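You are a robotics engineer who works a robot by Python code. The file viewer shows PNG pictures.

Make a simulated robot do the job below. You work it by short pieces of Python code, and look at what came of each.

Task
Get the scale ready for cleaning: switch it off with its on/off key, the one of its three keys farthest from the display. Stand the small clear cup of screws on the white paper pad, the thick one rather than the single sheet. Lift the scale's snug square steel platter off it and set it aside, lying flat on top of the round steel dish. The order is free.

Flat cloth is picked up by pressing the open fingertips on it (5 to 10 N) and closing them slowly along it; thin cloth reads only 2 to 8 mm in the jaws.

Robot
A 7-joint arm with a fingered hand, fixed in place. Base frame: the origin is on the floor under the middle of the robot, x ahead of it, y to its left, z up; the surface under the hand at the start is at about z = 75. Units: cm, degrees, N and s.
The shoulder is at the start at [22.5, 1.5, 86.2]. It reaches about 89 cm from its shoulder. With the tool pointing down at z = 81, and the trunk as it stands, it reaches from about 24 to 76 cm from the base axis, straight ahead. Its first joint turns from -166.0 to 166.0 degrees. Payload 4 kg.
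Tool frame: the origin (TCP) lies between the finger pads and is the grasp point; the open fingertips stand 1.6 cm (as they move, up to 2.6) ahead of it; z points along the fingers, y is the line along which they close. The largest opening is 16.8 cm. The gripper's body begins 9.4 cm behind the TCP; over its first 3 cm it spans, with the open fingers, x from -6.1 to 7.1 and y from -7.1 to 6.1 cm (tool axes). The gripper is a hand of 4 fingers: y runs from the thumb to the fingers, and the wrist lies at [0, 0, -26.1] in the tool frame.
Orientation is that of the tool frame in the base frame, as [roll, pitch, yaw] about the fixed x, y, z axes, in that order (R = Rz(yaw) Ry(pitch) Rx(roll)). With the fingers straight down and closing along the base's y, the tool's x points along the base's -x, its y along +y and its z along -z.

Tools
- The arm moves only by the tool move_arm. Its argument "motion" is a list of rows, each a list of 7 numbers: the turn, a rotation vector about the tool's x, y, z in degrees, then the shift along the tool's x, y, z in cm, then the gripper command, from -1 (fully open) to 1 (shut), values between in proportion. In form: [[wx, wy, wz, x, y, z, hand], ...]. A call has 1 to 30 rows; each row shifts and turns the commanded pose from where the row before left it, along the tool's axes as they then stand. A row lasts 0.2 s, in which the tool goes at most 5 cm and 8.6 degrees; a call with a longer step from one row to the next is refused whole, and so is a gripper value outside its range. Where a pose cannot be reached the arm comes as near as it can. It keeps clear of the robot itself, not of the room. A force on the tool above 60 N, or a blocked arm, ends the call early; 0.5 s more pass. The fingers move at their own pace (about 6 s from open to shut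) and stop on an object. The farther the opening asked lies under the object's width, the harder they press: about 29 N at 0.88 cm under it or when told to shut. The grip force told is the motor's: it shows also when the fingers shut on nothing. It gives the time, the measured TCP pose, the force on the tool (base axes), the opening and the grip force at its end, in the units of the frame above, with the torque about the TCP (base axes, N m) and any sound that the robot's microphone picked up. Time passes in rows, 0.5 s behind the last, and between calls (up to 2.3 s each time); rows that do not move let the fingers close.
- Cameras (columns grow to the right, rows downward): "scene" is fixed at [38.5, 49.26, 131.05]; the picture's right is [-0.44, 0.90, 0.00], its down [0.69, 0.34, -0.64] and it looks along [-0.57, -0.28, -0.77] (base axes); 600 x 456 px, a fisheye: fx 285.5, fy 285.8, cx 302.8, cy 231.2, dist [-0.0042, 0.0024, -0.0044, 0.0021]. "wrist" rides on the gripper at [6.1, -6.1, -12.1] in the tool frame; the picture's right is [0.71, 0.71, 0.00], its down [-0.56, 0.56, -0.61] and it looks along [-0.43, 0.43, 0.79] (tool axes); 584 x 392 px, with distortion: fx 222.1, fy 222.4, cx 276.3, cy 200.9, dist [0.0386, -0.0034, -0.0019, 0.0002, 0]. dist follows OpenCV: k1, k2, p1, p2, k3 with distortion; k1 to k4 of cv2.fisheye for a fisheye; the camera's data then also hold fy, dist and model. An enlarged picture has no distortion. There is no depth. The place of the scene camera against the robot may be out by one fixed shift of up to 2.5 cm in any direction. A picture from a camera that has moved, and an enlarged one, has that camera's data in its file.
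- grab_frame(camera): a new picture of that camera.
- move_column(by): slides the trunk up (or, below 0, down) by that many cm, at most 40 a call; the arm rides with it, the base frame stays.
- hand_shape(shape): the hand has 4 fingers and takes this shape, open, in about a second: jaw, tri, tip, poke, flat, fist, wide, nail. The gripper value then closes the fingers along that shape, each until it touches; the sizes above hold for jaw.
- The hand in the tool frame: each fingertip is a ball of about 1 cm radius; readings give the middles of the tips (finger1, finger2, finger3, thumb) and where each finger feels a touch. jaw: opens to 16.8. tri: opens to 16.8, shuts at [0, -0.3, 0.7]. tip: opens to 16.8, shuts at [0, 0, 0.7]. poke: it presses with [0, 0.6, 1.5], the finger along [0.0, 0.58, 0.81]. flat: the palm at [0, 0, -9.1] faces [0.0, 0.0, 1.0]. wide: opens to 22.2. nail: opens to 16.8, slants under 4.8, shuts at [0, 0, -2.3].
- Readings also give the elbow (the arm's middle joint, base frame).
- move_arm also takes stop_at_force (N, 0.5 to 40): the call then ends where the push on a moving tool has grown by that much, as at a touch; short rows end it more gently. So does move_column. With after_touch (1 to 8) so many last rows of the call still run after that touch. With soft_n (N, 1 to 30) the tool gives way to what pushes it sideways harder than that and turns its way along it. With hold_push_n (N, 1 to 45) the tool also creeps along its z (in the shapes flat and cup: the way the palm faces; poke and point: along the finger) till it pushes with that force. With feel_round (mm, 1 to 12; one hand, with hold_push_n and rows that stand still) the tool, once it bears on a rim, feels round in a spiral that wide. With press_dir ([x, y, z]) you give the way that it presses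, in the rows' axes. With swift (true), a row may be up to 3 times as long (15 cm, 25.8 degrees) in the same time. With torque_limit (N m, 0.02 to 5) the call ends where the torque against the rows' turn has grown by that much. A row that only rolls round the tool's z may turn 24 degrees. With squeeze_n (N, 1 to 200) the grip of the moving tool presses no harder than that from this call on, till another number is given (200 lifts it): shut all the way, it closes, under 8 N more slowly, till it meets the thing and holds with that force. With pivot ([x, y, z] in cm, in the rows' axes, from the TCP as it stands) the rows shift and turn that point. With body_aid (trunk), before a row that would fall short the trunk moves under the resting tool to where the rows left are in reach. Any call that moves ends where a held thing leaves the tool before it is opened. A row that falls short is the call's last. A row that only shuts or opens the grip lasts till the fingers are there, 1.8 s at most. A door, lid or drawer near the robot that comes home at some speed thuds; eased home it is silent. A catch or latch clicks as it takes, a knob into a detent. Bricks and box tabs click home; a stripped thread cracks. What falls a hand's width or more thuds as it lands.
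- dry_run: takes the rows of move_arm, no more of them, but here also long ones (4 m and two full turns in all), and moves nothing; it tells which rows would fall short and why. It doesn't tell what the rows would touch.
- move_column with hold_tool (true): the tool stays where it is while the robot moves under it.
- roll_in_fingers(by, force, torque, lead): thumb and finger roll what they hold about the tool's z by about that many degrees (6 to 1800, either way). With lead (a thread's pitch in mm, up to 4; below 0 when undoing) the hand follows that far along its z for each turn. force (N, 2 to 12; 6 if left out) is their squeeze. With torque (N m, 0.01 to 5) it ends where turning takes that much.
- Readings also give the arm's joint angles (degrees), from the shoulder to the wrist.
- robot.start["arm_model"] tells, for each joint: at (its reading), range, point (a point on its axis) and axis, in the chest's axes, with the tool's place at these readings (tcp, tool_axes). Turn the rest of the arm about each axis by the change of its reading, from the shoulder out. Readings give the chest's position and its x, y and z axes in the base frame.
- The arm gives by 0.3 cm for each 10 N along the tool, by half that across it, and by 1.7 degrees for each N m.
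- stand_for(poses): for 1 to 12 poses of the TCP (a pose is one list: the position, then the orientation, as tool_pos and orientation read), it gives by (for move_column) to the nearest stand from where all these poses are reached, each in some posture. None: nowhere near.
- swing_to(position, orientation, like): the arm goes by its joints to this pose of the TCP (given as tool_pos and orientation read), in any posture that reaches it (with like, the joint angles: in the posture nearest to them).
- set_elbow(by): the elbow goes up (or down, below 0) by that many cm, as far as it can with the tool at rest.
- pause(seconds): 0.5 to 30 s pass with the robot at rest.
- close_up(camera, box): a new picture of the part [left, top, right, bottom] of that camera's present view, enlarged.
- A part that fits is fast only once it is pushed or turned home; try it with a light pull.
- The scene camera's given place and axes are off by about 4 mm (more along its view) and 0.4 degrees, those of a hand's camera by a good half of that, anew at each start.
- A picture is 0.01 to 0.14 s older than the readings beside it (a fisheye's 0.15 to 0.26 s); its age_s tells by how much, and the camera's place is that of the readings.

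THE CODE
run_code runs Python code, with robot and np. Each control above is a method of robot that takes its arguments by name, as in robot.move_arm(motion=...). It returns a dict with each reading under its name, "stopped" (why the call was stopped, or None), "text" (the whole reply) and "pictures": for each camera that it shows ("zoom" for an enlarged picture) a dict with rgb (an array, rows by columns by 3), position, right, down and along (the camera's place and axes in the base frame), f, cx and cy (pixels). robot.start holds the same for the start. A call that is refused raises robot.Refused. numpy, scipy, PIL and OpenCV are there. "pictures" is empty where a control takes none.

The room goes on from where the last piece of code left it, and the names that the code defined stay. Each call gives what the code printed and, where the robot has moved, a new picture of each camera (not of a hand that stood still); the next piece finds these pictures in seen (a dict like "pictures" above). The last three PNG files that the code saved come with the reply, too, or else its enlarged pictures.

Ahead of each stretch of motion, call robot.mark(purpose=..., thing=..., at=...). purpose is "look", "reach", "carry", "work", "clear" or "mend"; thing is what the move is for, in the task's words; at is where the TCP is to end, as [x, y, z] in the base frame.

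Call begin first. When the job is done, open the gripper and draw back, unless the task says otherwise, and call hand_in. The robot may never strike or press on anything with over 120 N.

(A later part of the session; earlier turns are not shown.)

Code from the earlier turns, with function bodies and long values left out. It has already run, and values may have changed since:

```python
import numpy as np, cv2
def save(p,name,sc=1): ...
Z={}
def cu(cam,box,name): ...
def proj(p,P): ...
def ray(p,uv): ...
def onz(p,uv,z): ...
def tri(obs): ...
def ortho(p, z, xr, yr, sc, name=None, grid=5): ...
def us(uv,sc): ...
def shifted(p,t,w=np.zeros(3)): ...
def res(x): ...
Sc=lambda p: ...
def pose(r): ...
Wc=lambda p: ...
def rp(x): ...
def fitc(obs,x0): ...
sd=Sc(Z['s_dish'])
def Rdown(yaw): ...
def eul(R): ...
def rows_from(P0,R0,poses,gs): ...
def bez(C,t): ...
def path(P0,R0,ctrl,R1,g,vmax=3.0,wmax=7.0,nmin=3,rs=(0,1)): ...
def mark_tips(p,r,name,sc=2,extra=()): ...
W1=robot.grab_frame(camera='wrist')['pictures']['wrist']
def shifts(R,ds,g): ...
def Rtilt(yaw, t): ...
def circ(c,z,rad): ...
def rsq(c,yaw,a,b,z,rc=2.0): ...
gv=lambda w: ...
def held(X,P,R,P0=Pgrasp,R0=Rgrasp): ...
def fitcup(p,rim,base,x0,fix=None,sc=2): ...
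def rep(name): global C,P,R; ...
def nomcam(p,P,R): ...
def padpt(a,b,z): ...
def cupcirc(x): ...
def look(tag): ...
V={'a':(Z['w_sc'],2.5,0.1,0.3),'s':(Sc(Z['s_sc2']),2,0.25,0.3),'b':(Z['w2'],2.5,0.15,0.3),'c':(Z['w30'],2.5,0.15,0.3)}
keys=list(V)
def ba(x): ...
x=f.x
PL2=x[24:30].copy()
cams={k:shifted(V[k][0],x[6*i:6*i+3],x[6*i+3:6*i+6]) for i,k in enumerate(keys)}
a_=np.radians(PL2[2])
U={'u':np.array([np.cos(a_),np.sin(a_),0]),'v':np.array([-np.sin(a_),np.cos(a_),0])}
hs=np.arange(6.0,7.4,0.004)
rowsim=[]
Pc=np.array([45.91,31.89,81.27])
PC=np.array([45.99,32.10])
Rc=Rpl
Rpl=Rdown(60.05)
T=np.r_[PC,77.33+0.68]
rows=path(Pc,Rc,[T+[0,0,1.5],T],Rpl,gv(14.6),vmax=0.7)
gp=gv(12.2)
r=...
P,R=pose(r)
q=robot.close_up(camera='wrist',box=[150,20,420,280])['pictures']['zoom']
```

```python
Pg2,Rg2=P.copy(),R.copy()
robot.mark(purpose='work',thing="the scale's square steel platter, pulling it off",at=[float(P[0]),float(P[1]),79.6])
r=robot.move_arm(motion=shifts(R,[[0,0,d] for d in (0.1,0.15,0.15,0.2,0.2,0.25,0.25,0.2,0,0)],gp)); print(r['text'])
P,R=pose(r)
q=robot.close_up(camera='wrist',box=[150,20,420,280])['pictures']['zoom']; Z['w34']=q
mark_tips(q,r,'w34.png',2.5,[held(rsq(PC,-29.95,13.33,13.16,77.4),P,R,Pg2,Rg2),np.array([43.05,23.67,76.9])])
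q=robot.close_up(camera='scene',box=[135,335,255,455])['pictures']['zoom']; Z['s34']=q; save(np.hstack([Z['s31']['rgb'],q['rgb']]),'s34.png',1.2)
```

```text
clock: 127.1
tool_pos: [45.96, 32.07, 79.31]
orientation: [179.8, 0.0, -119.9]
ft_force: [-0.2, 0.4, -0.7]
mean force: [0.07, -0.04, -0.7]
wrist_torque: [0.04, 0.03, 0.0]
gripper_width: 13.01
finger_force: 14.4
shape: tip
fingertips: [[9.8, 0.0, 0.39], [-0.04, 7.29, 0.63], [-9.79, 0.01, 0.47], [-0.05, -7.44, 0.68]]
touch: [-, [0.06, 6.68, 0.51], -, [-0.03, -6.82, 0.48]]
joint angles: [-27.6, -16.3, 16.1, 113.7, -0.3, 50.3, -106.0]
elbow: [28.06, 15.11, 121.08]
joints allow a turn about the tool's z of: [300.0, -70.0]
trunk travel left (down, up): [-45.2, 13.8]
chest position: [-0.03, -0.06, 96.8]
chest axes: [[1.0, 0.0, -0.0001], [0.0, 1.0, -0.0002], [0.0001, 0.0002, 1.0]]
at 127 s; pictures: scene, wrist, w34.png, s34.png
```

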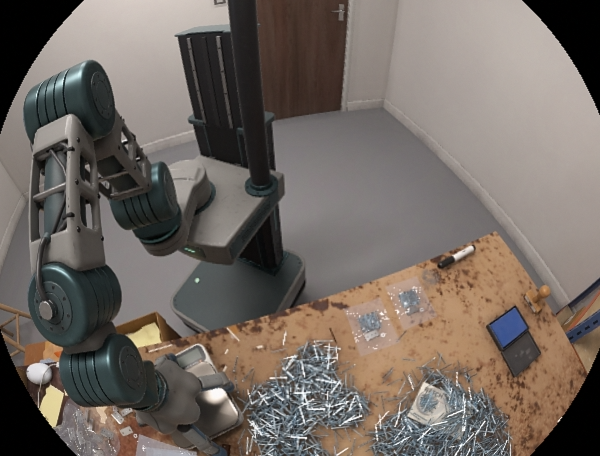

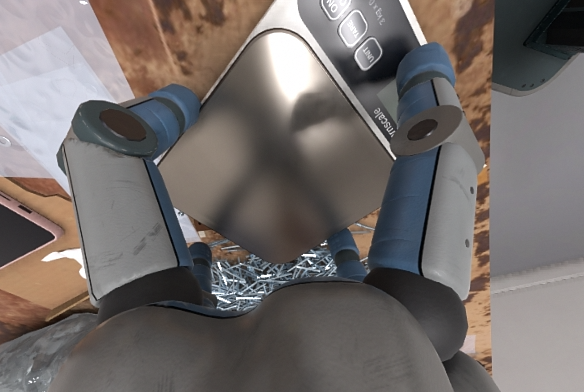

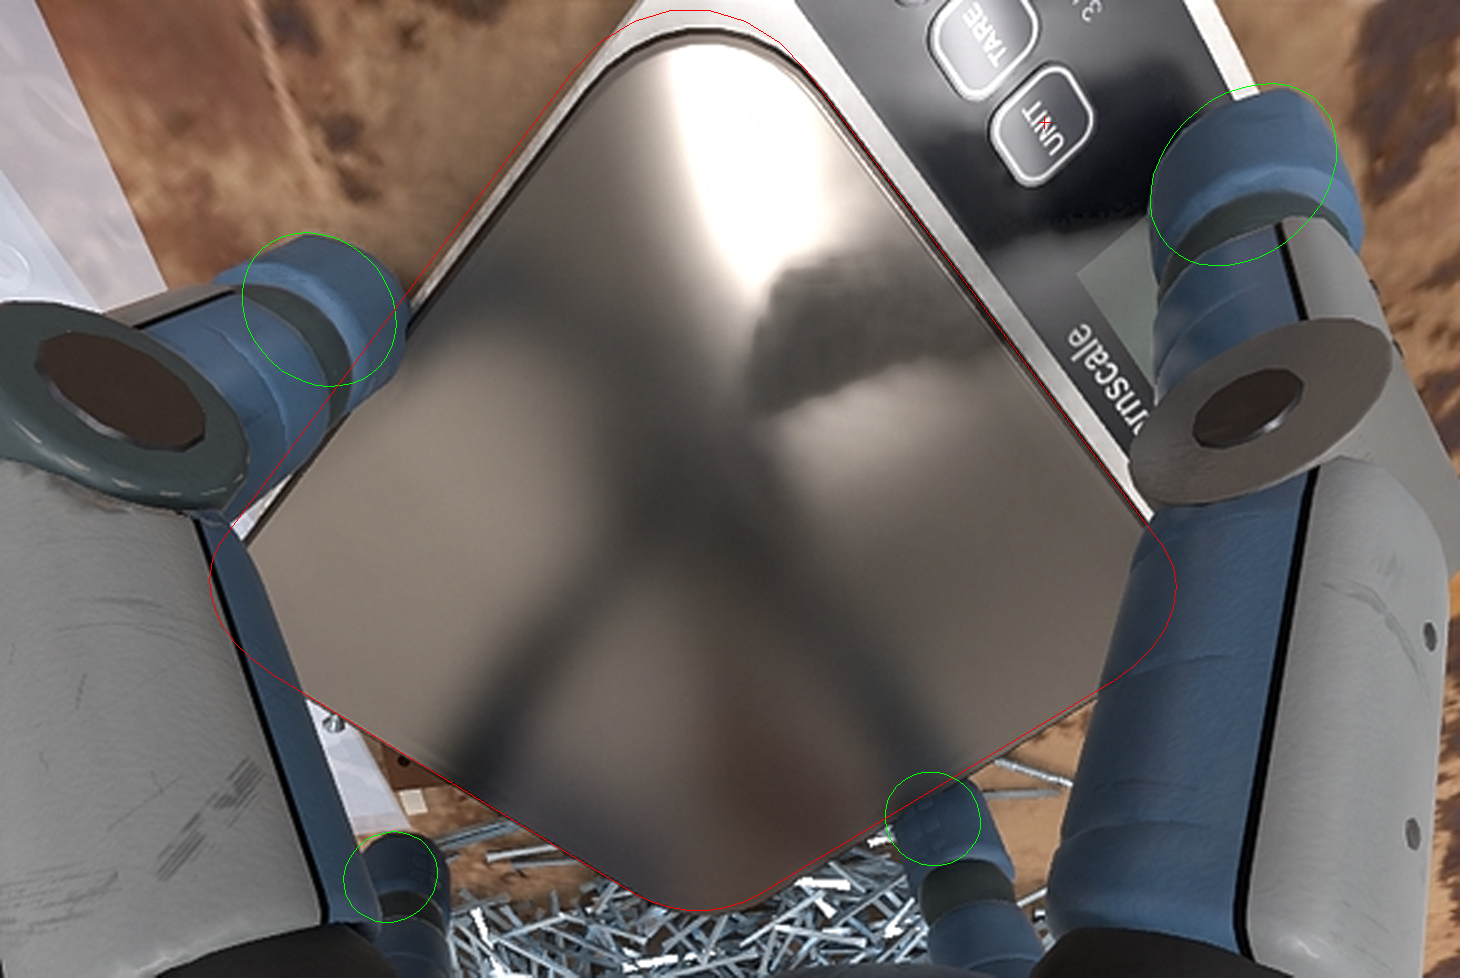

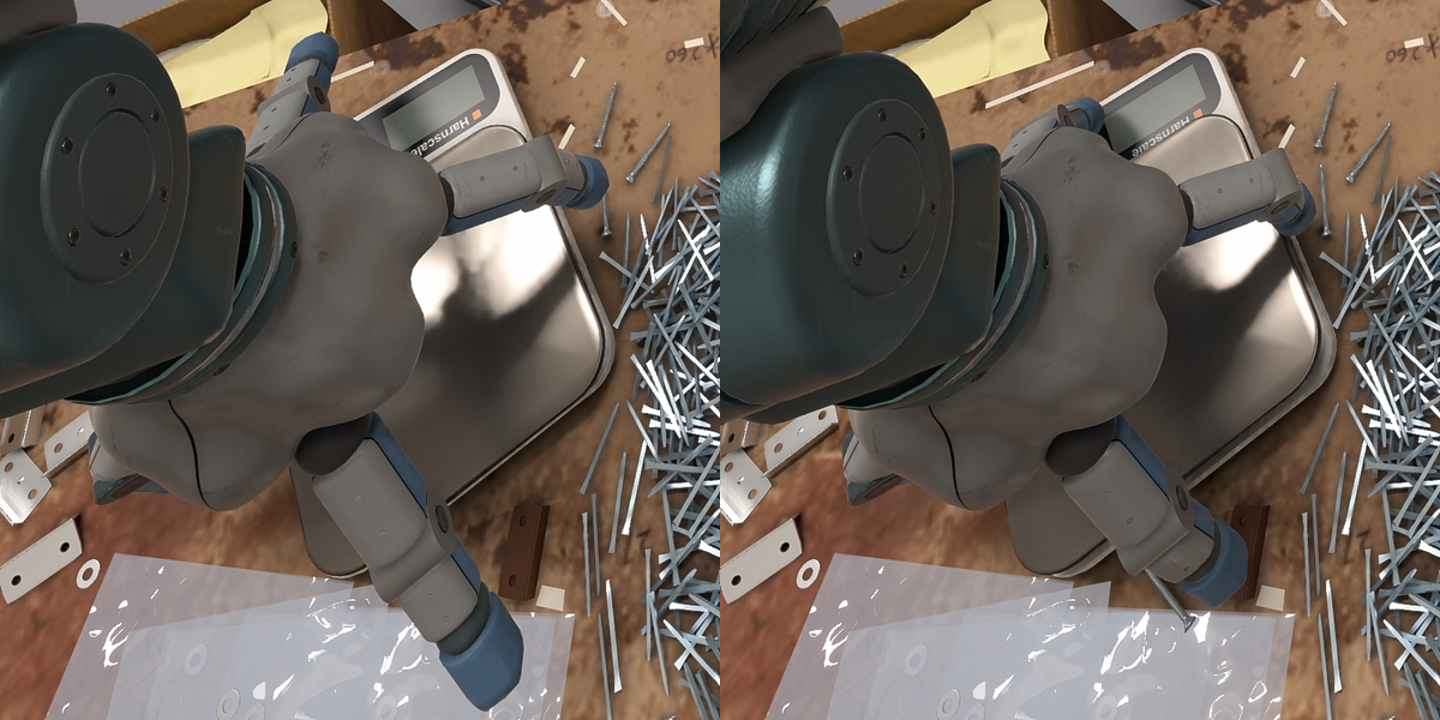

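```python
wd2=shifted(Z['w_dish2'],x[0:3],x[3:6])
xd,e=fitc([(wd2,2,[(246,280),(290,160),(450,86),(280,430),(400,600),(700,735),(860,688),(924,530),(890,385),(780,240),(640,132)]),(shifted(sd,x[6:9],x[9:12]),1.5,[(256,510),(380,636),(640,125),(751,250),(690,430),(550,577),(310,345),(545,143),(720,160),(285,603)]),(W1,2,[(130,5),(230,112),(390,182),(510,128),(568,20)])],[52.7,12,78.2,5.7]); print(xd,np.abs(e).max())
DC=xd[:2]; off=R@np.array([0.1,0.05,0])
T=np.r_[DC,80.9]-off
robot.mark(purpose='carry',thing="the scale's square steel platter",at=[float(T[0]),float(T[1]),79.0])
rows=path(P,R,[P+[0,0,5],T+[-0.5,1.5,2.5],T],Rpl,gp,vmax=1.8); print(len(rows))
d=robot.dry_run(motion=rows)['text']; print(d)
if d.startswith('every'):
    r=robot.move_arm(motion=rows); print(r['text']); print(T)
    P,R=pose(r)
    q=robot.grab_frame(camera='wrist')['pictures']['wrist']; Z['w35']=q
    mark_tips(q,r,'w35.png',2.5,[held(rsq(PC,-29.95,13.33,13.16,77.4),P,R,Pg2,Rg2),circ(DC,xd[2],xd[3]),np.array([47.24,17.87,74.96]),np.array([59.44,24.12,74.93])])
    q=robot.close_up(camera='scene',box=[60,325,170,425])['pictures']['zoom']; Z['s35']=q; mark_tips(shifted(Sc(q),x[6:9],x[9:12]),r,'s35.png',1.8,[held(rsq(PC,-29.95,13.33,13.16,77.4),P,R,Pg2,Rg2),circ(DC,xd[2],xd[3])])
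    q=robot.close_up(camera='scene',box=[135,335,255,455])['pictures']['zoom']; Z['s36']=q; save(q,'s36.png',1.5)
```

```text
[52.6  11.92 78.22  5.74] 0.2025541395281234
19
every row is in reach
fingertips at the last pose, as now bent (base frame): [[47.7, 3.6, 80.6], [46.3, 15.7, 80.4], [57.5, 20.6, 80.6], [59.1, 8.3, 80.4]]
clock: 131.4
tool_pos: [52.7, 12.11, 81.13]
orientation: [-179.8, -0.1, -120.2]
ft_force: [0.1, -0.4, -0.7]
wrist_torque: [0.0, -0.03, 0.0]
gripper_width: 13.01
finger_force: 14.2
shape: tip
fingertips: [[9.8, 0.0, 0.39], [-0.04, 7.29, 0.63], [-9.79, 0.01, 0.47], [-0.05, -7.44, 0.68]]
touch: [-, [-0.09, 6.65, 0.43], -, [-0.05, -6.77, 0.5]]
joint angles: [-7.5, -10.9, 7.8, 120.7, 0.4, 51.4, -131.6]
elbow: [29.21, 4.62, 122.19]
joints allow a turn about the tool's z of: [320.0, -50.0]
trunk travel left (down, up): [-45.2, 13.8]
chest position: [0.04, -0.07, 96.79]
chest axes: [[1.0, 0.0, -0.0001], [0.0, 1.0, -0.0001], [0.0001, 0.0001, 1.0]]
[52.69 11.99 80.9 ]
at 131 s; pictures: scene, wrist, w35.png, s35.png, s36.png
```

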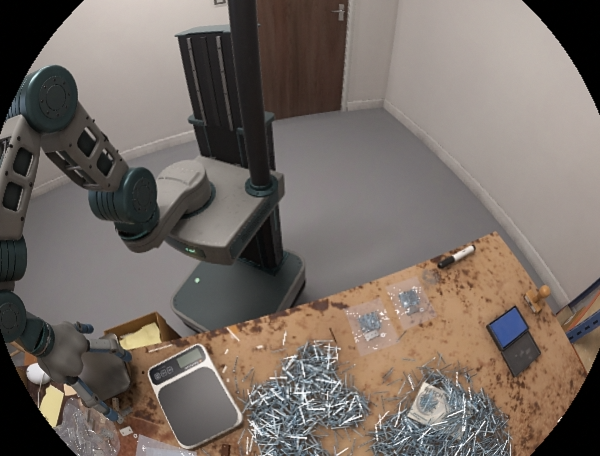

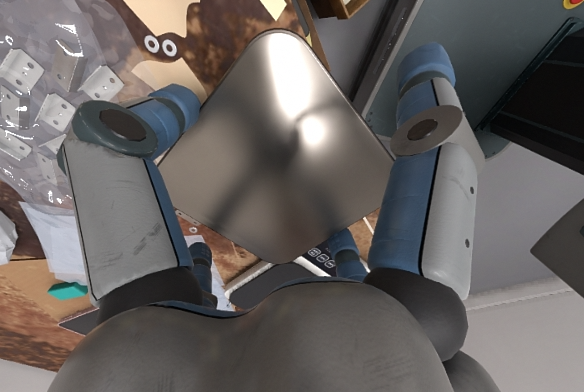

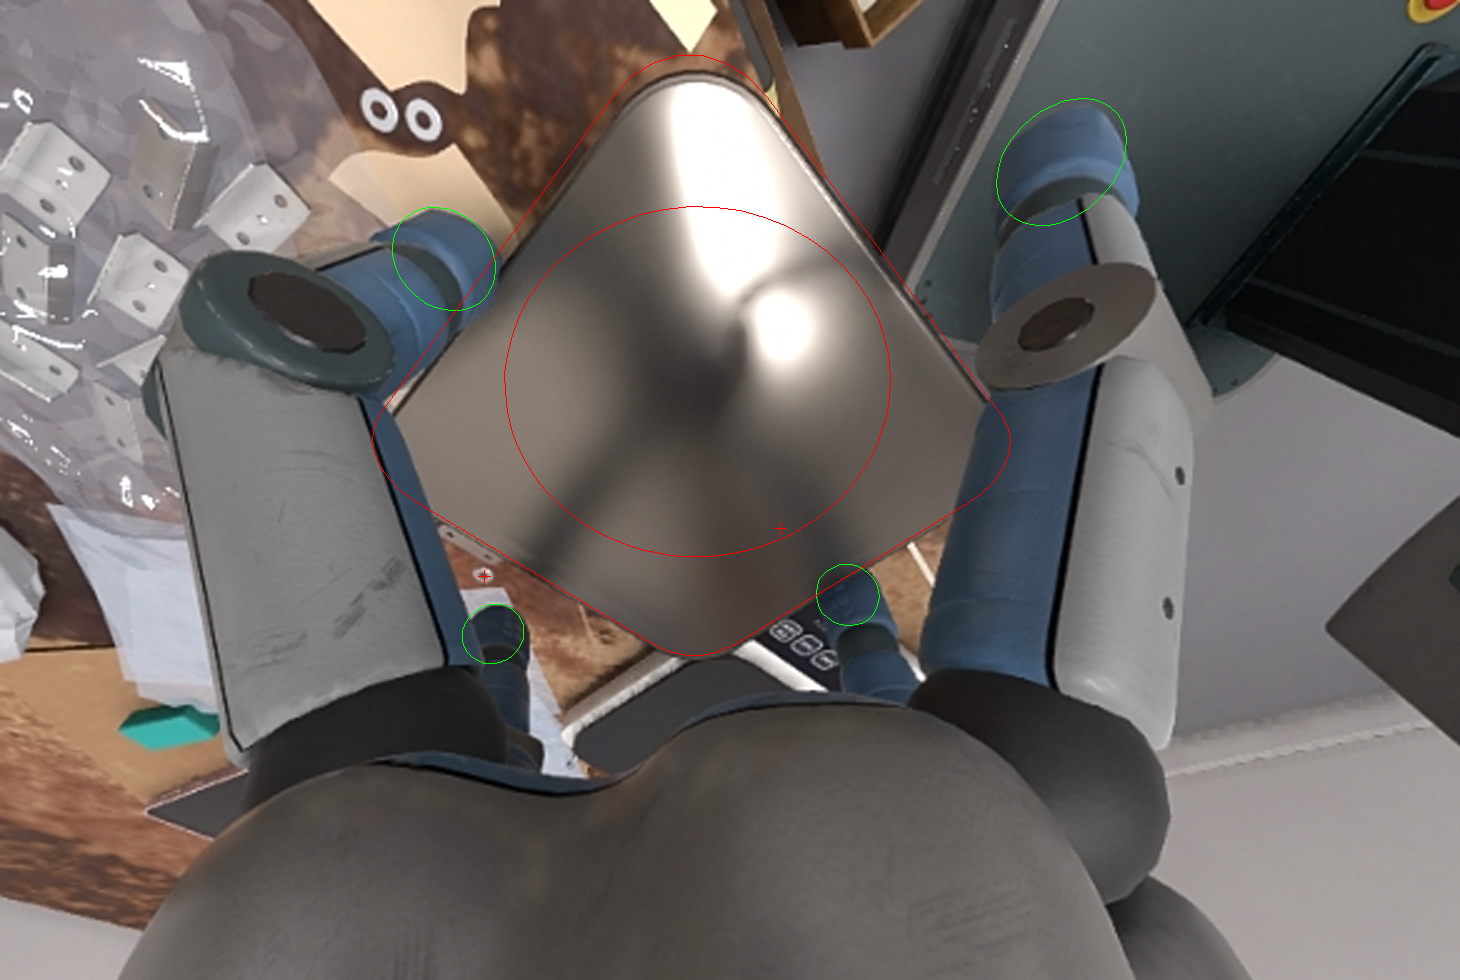

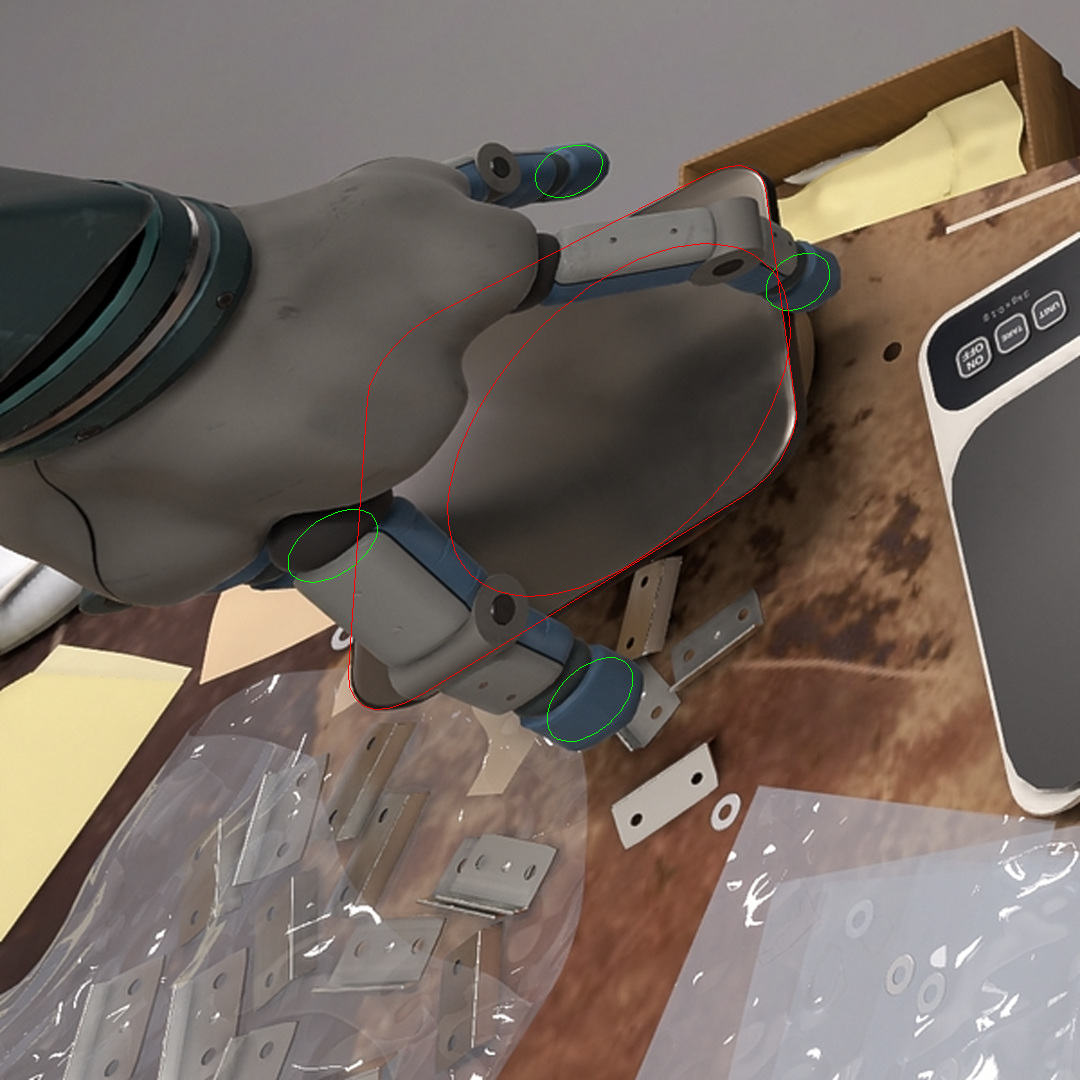

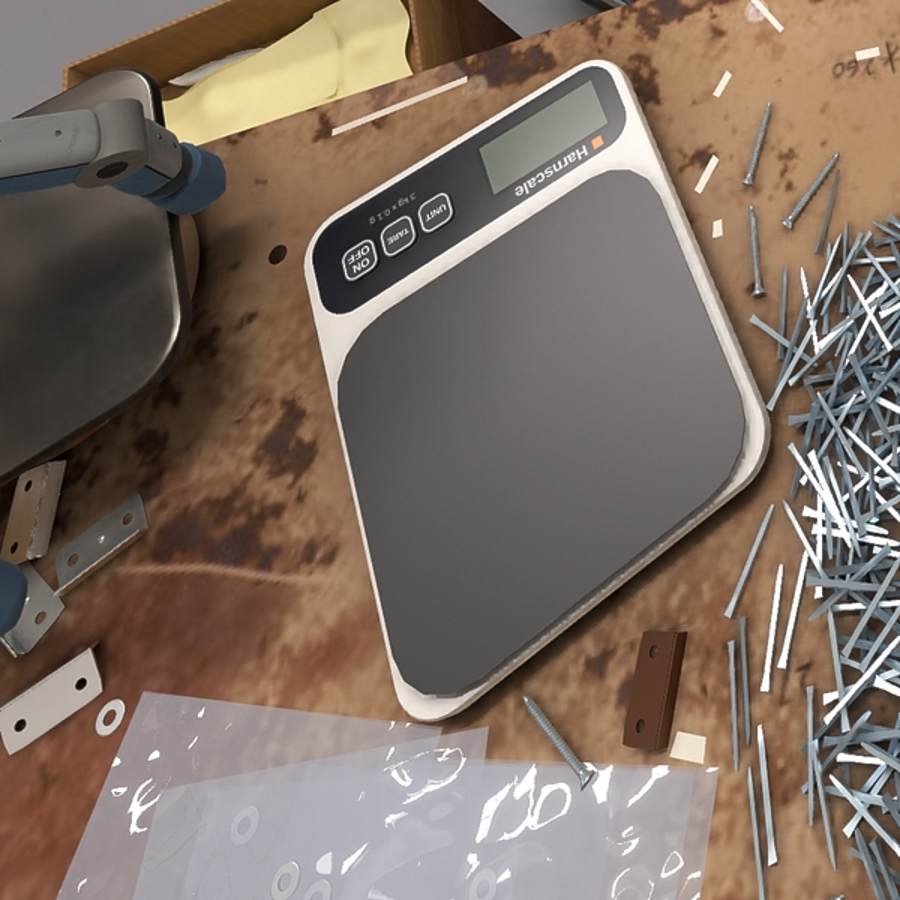

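```python
ds=[[0.02,-0.06,-0.35],[0.02,-0.06,-0.45],[0,-0.04,-0.35],[0,0,-0.25]]+[[0,0,-0.11]]*12
r=robot.move_arm(motion=shifts(R,ds,gp),stop_at_force=2.5); print(r['text'])
P,R=pose(r); print('platter top',77.45+P[2]-Pg2[2])
q=robot.close_up(camera='scene',box=[60,325,170,425])['pictures']['zoom']; Z['s37']=q; mark_tips(shifted(Sc(q),x[6:9],x[9:12]),r,'s37.png',1.8,[circ(DC,xd[2],xd[3])])
```

```text
clock: 134.3
tool_pos: [52.53, 11.78, 78.91]
orientation: [-179.9, -0.1, -120.2]
ft_force: [0.2, -0.4, 0.5]
wrist_torque: [0.01, 0.04, -0.01]
gripper_width: 12.97
finger_force: 14.3
shape: tip
fingertips: [[9.8, 0.0, 0.39], [-0.04, 7.39, 0.65], [-9.79, 0.01, 0.47], [-0.03, -7.41, 0.66]]
touch: [-, [0.01, 6.69, 0.65], -, [0.0, -6.78, 0.66]]
joint angles: [-7.2, -11.1, 10.4, 122.5, 0.3, 47.2, -131.7]
elbow: [30.25, 4.51, 121.78]
joints allow a turn about the tool's z of: [320.0, -50.0]
trunk travel left (down, up): [-45.2, 13.8]
chest position: [0.03, -0.07, 96.78]
chest axes: [[1.0, 0.0, 0.0], [0.0, 1.0, -0.0001], [0.0, 0.0001, 1.0]]
stopped in row 12: the force on the tool changed by as much as was asked; the commanded pose now lies on the row's line, as far along as the tool got
platter top 78.30000000000001
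at 134 s; pictures: scene, wrist, s37.png
```

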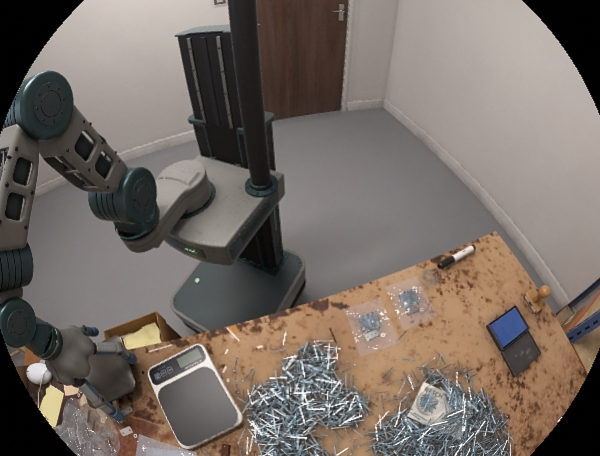

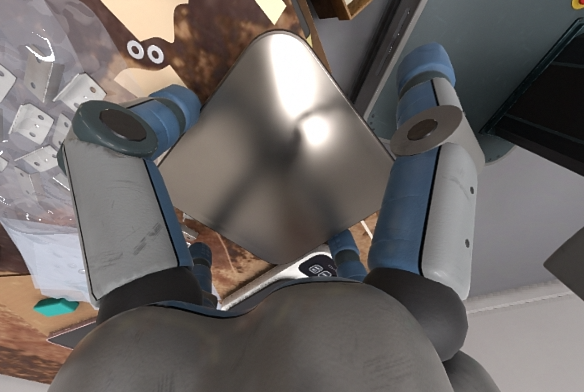

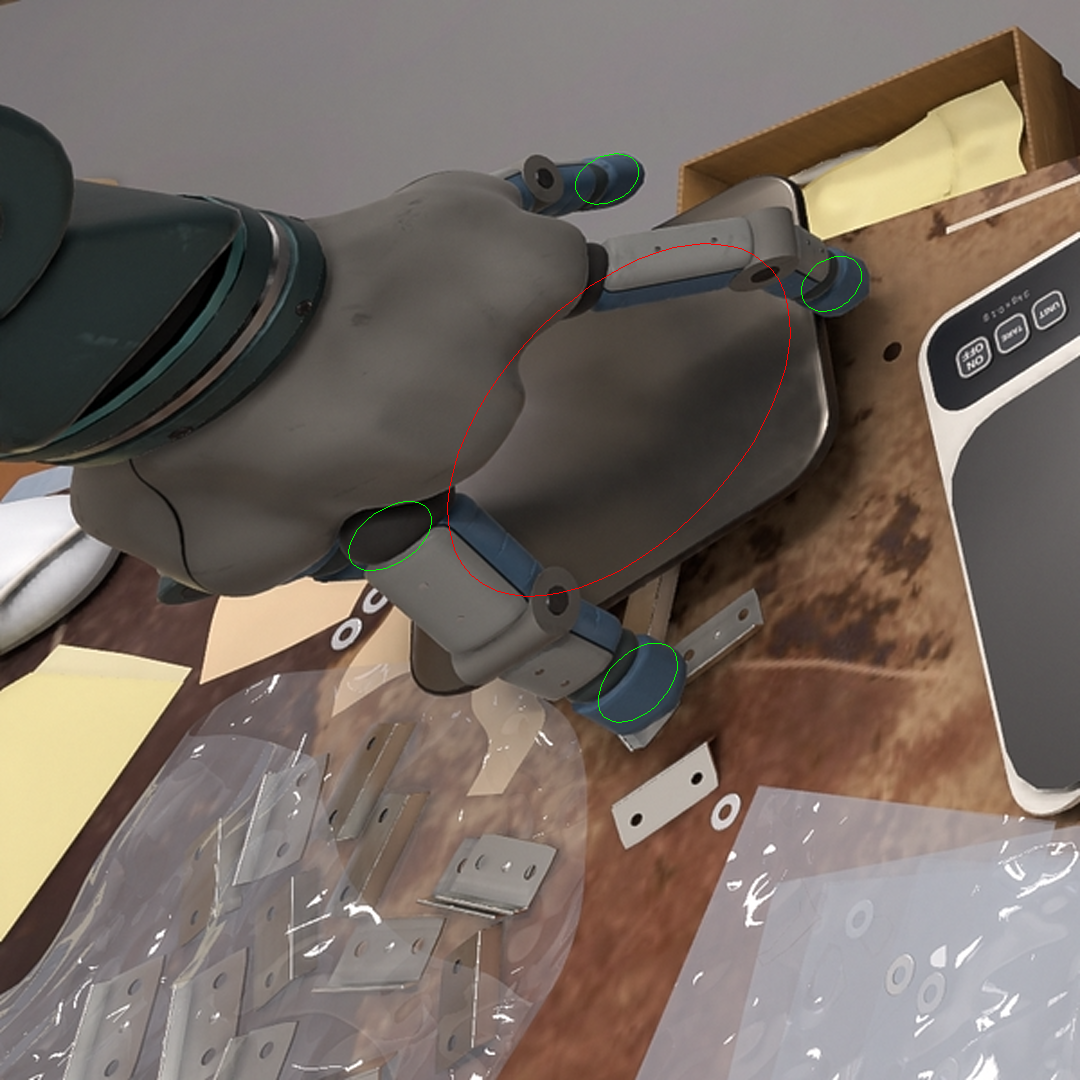

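```python
T=P+[-1.5,-0.5,11]
robot.mark(purpose='clear',thing="the scale's square steel platter",at=[float(v) for v in T])
rows=[[0,0,0,0,0,0,gv(15.6)]]+path(P,R,[P+[0,0,6],T],R,-1,vmax=2.0)
r=robot.move_arm(motion=rows); print(r['text'])
P,R=pose(r)
ol=rsq(DC+[-0.1,-0.1],-30.1,13.33,13.16,78.3)
q=robot.close_up(camera='wrist',box=[180,10,380,190])['pictures']['zoom']; Z['w38']=q; mark_tips(q,r,'w38.png',2.2,[ol])
q=robot.close_up(camera='scene',box=[70,320,250,450])['pictures']['zoom']; Z['s38']=q; mark_tips(shifted(Sc(q),x[6:9],x[9:12]),r,'s38.png',2,[ol])
q=robot.close_up(camera='scene',box=[385,370,450,435])['pictures']['zoom']; Z['s39']=q; save(q,'s39.png',1.4)
```

```text
clock: 137.1
tool_pos: [51.08, 11.44, 90.05]
orientation: [-179.8, -0.1, -120.2]
ft_force: [-1.3, 0.5, 0.8]
wrist_torque: [0.01, -0.01, 0.02]
gripper_width: 16.78
finger_force: 0.2
shape: tip
fingertips: [[12.48, -0.06, -1.19], [-0.03, 9.41, 0.65], [-12.4, 0.04, -1.24], [-0.03, -9.39, 0.62]]
joint angles: [-6.6, -12.1, -3.3, 114.6, 0.7, 68.7, -131.7]
elbow: [24.08, 2.59, 123.06]
joints allow a turn about the tool's z of: [320.0, -50.0]
trunk travel left (down, up): [-45.2, 13.8]
chest position: [0.03, -0.07, 96.79]
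chest axes: [[1.0, 0.0, 0.0], [0.0, 1.0, -0.0002], [0.0, 0.0002, 1.0]]
at 137 s; pictures: scene, wrist, w38.png, s38.png, s39.png
```

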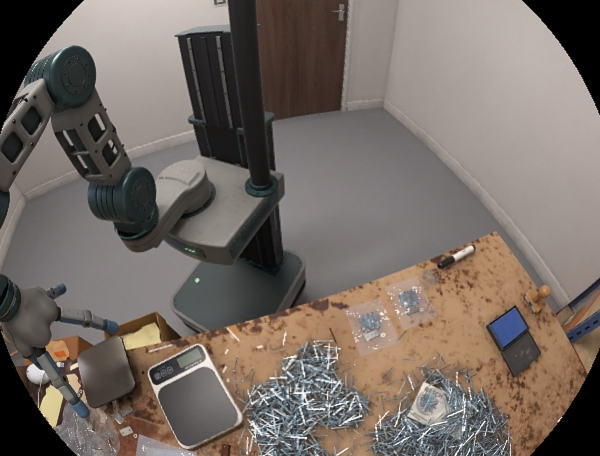

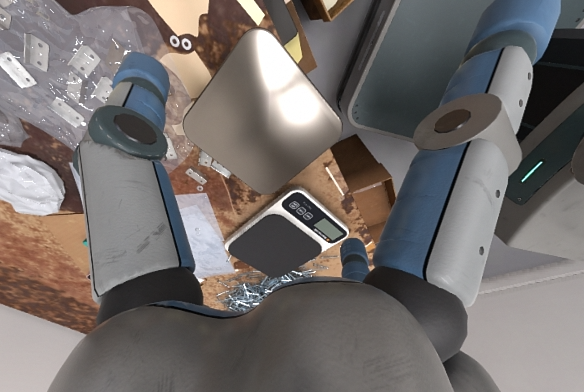

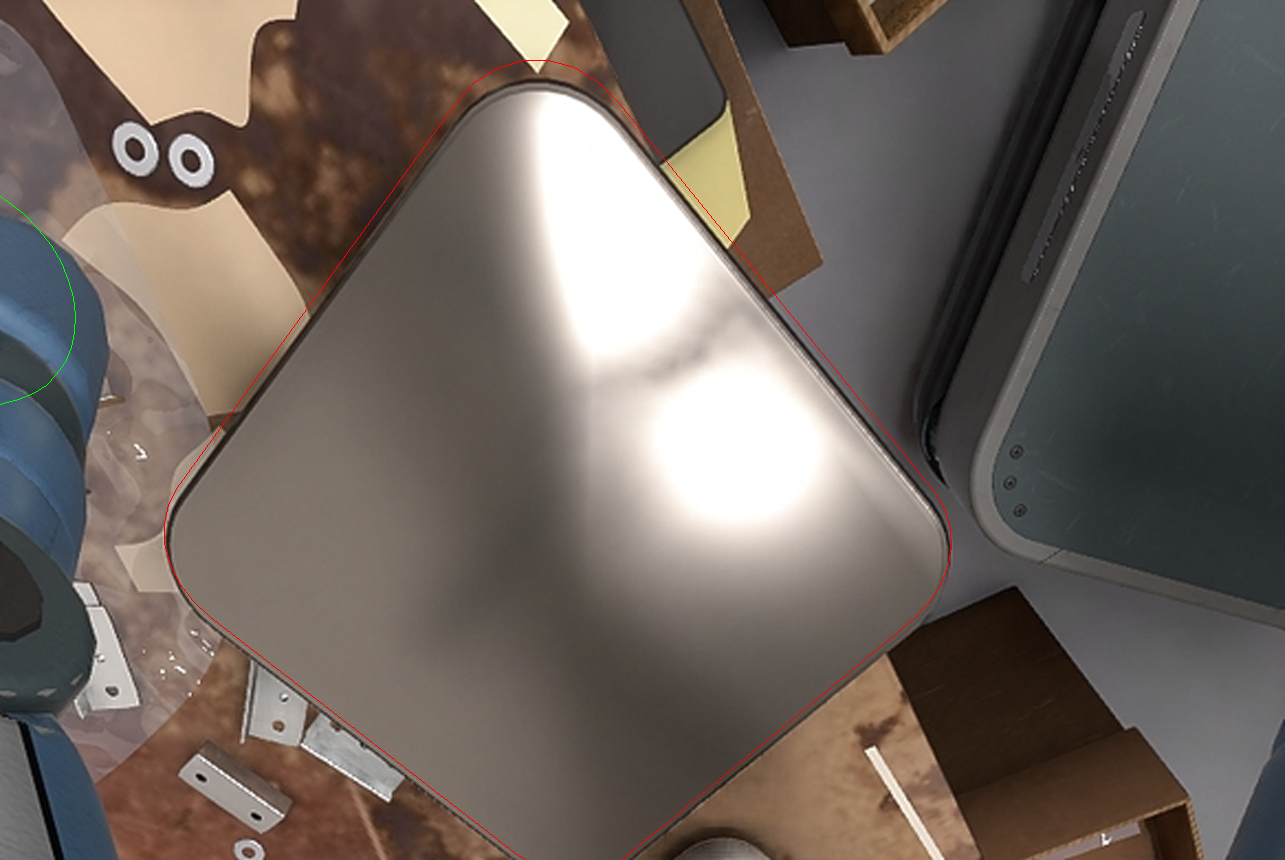

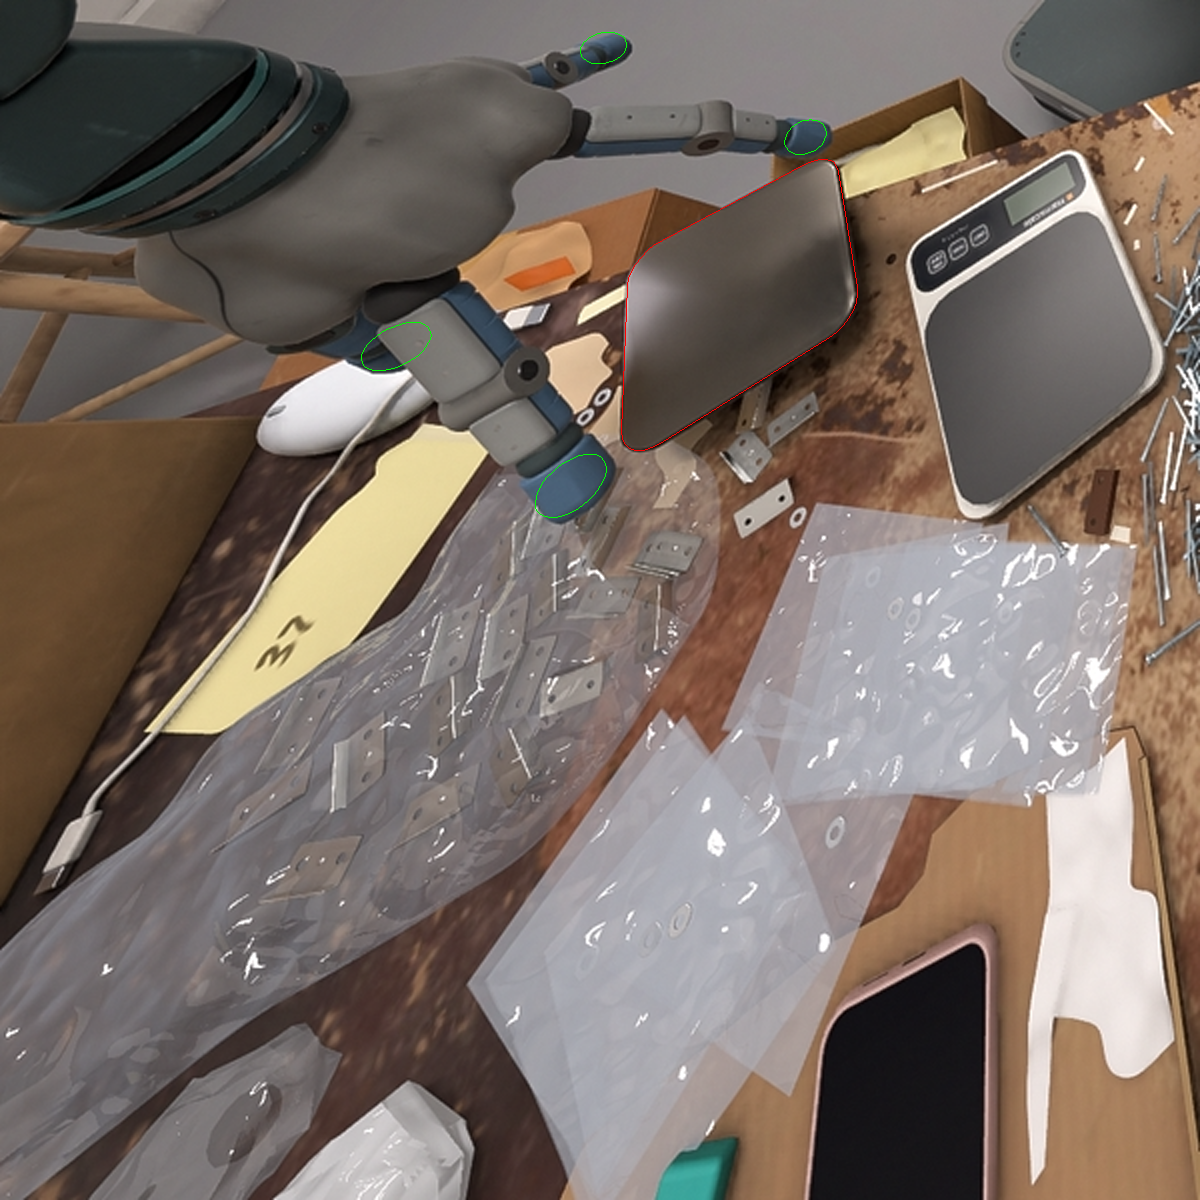

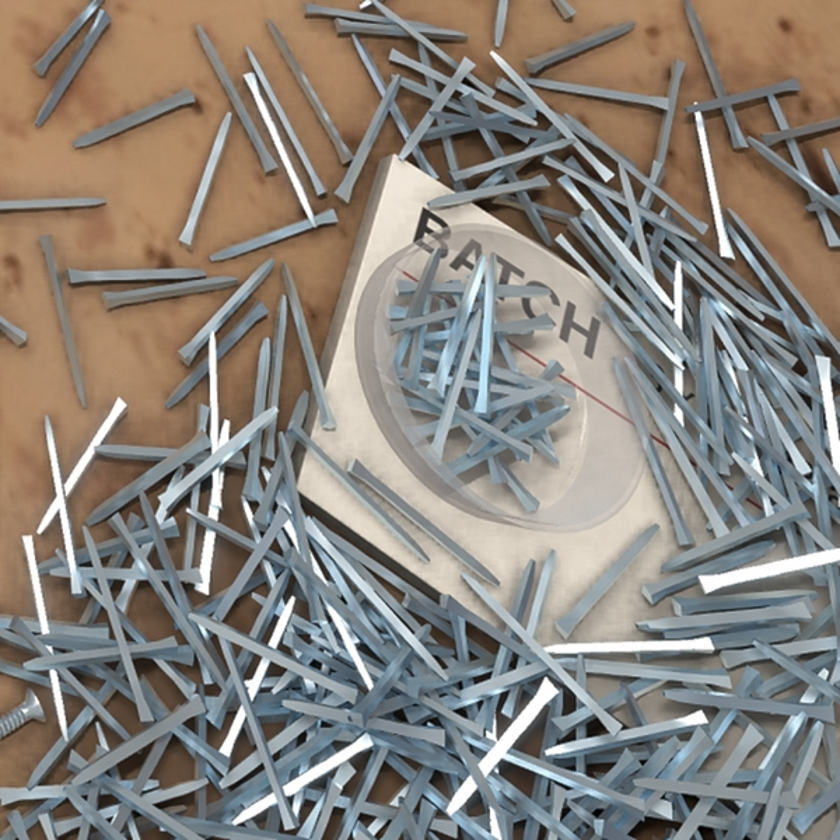

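Request:
hand_in()

```text
Handed in.
```

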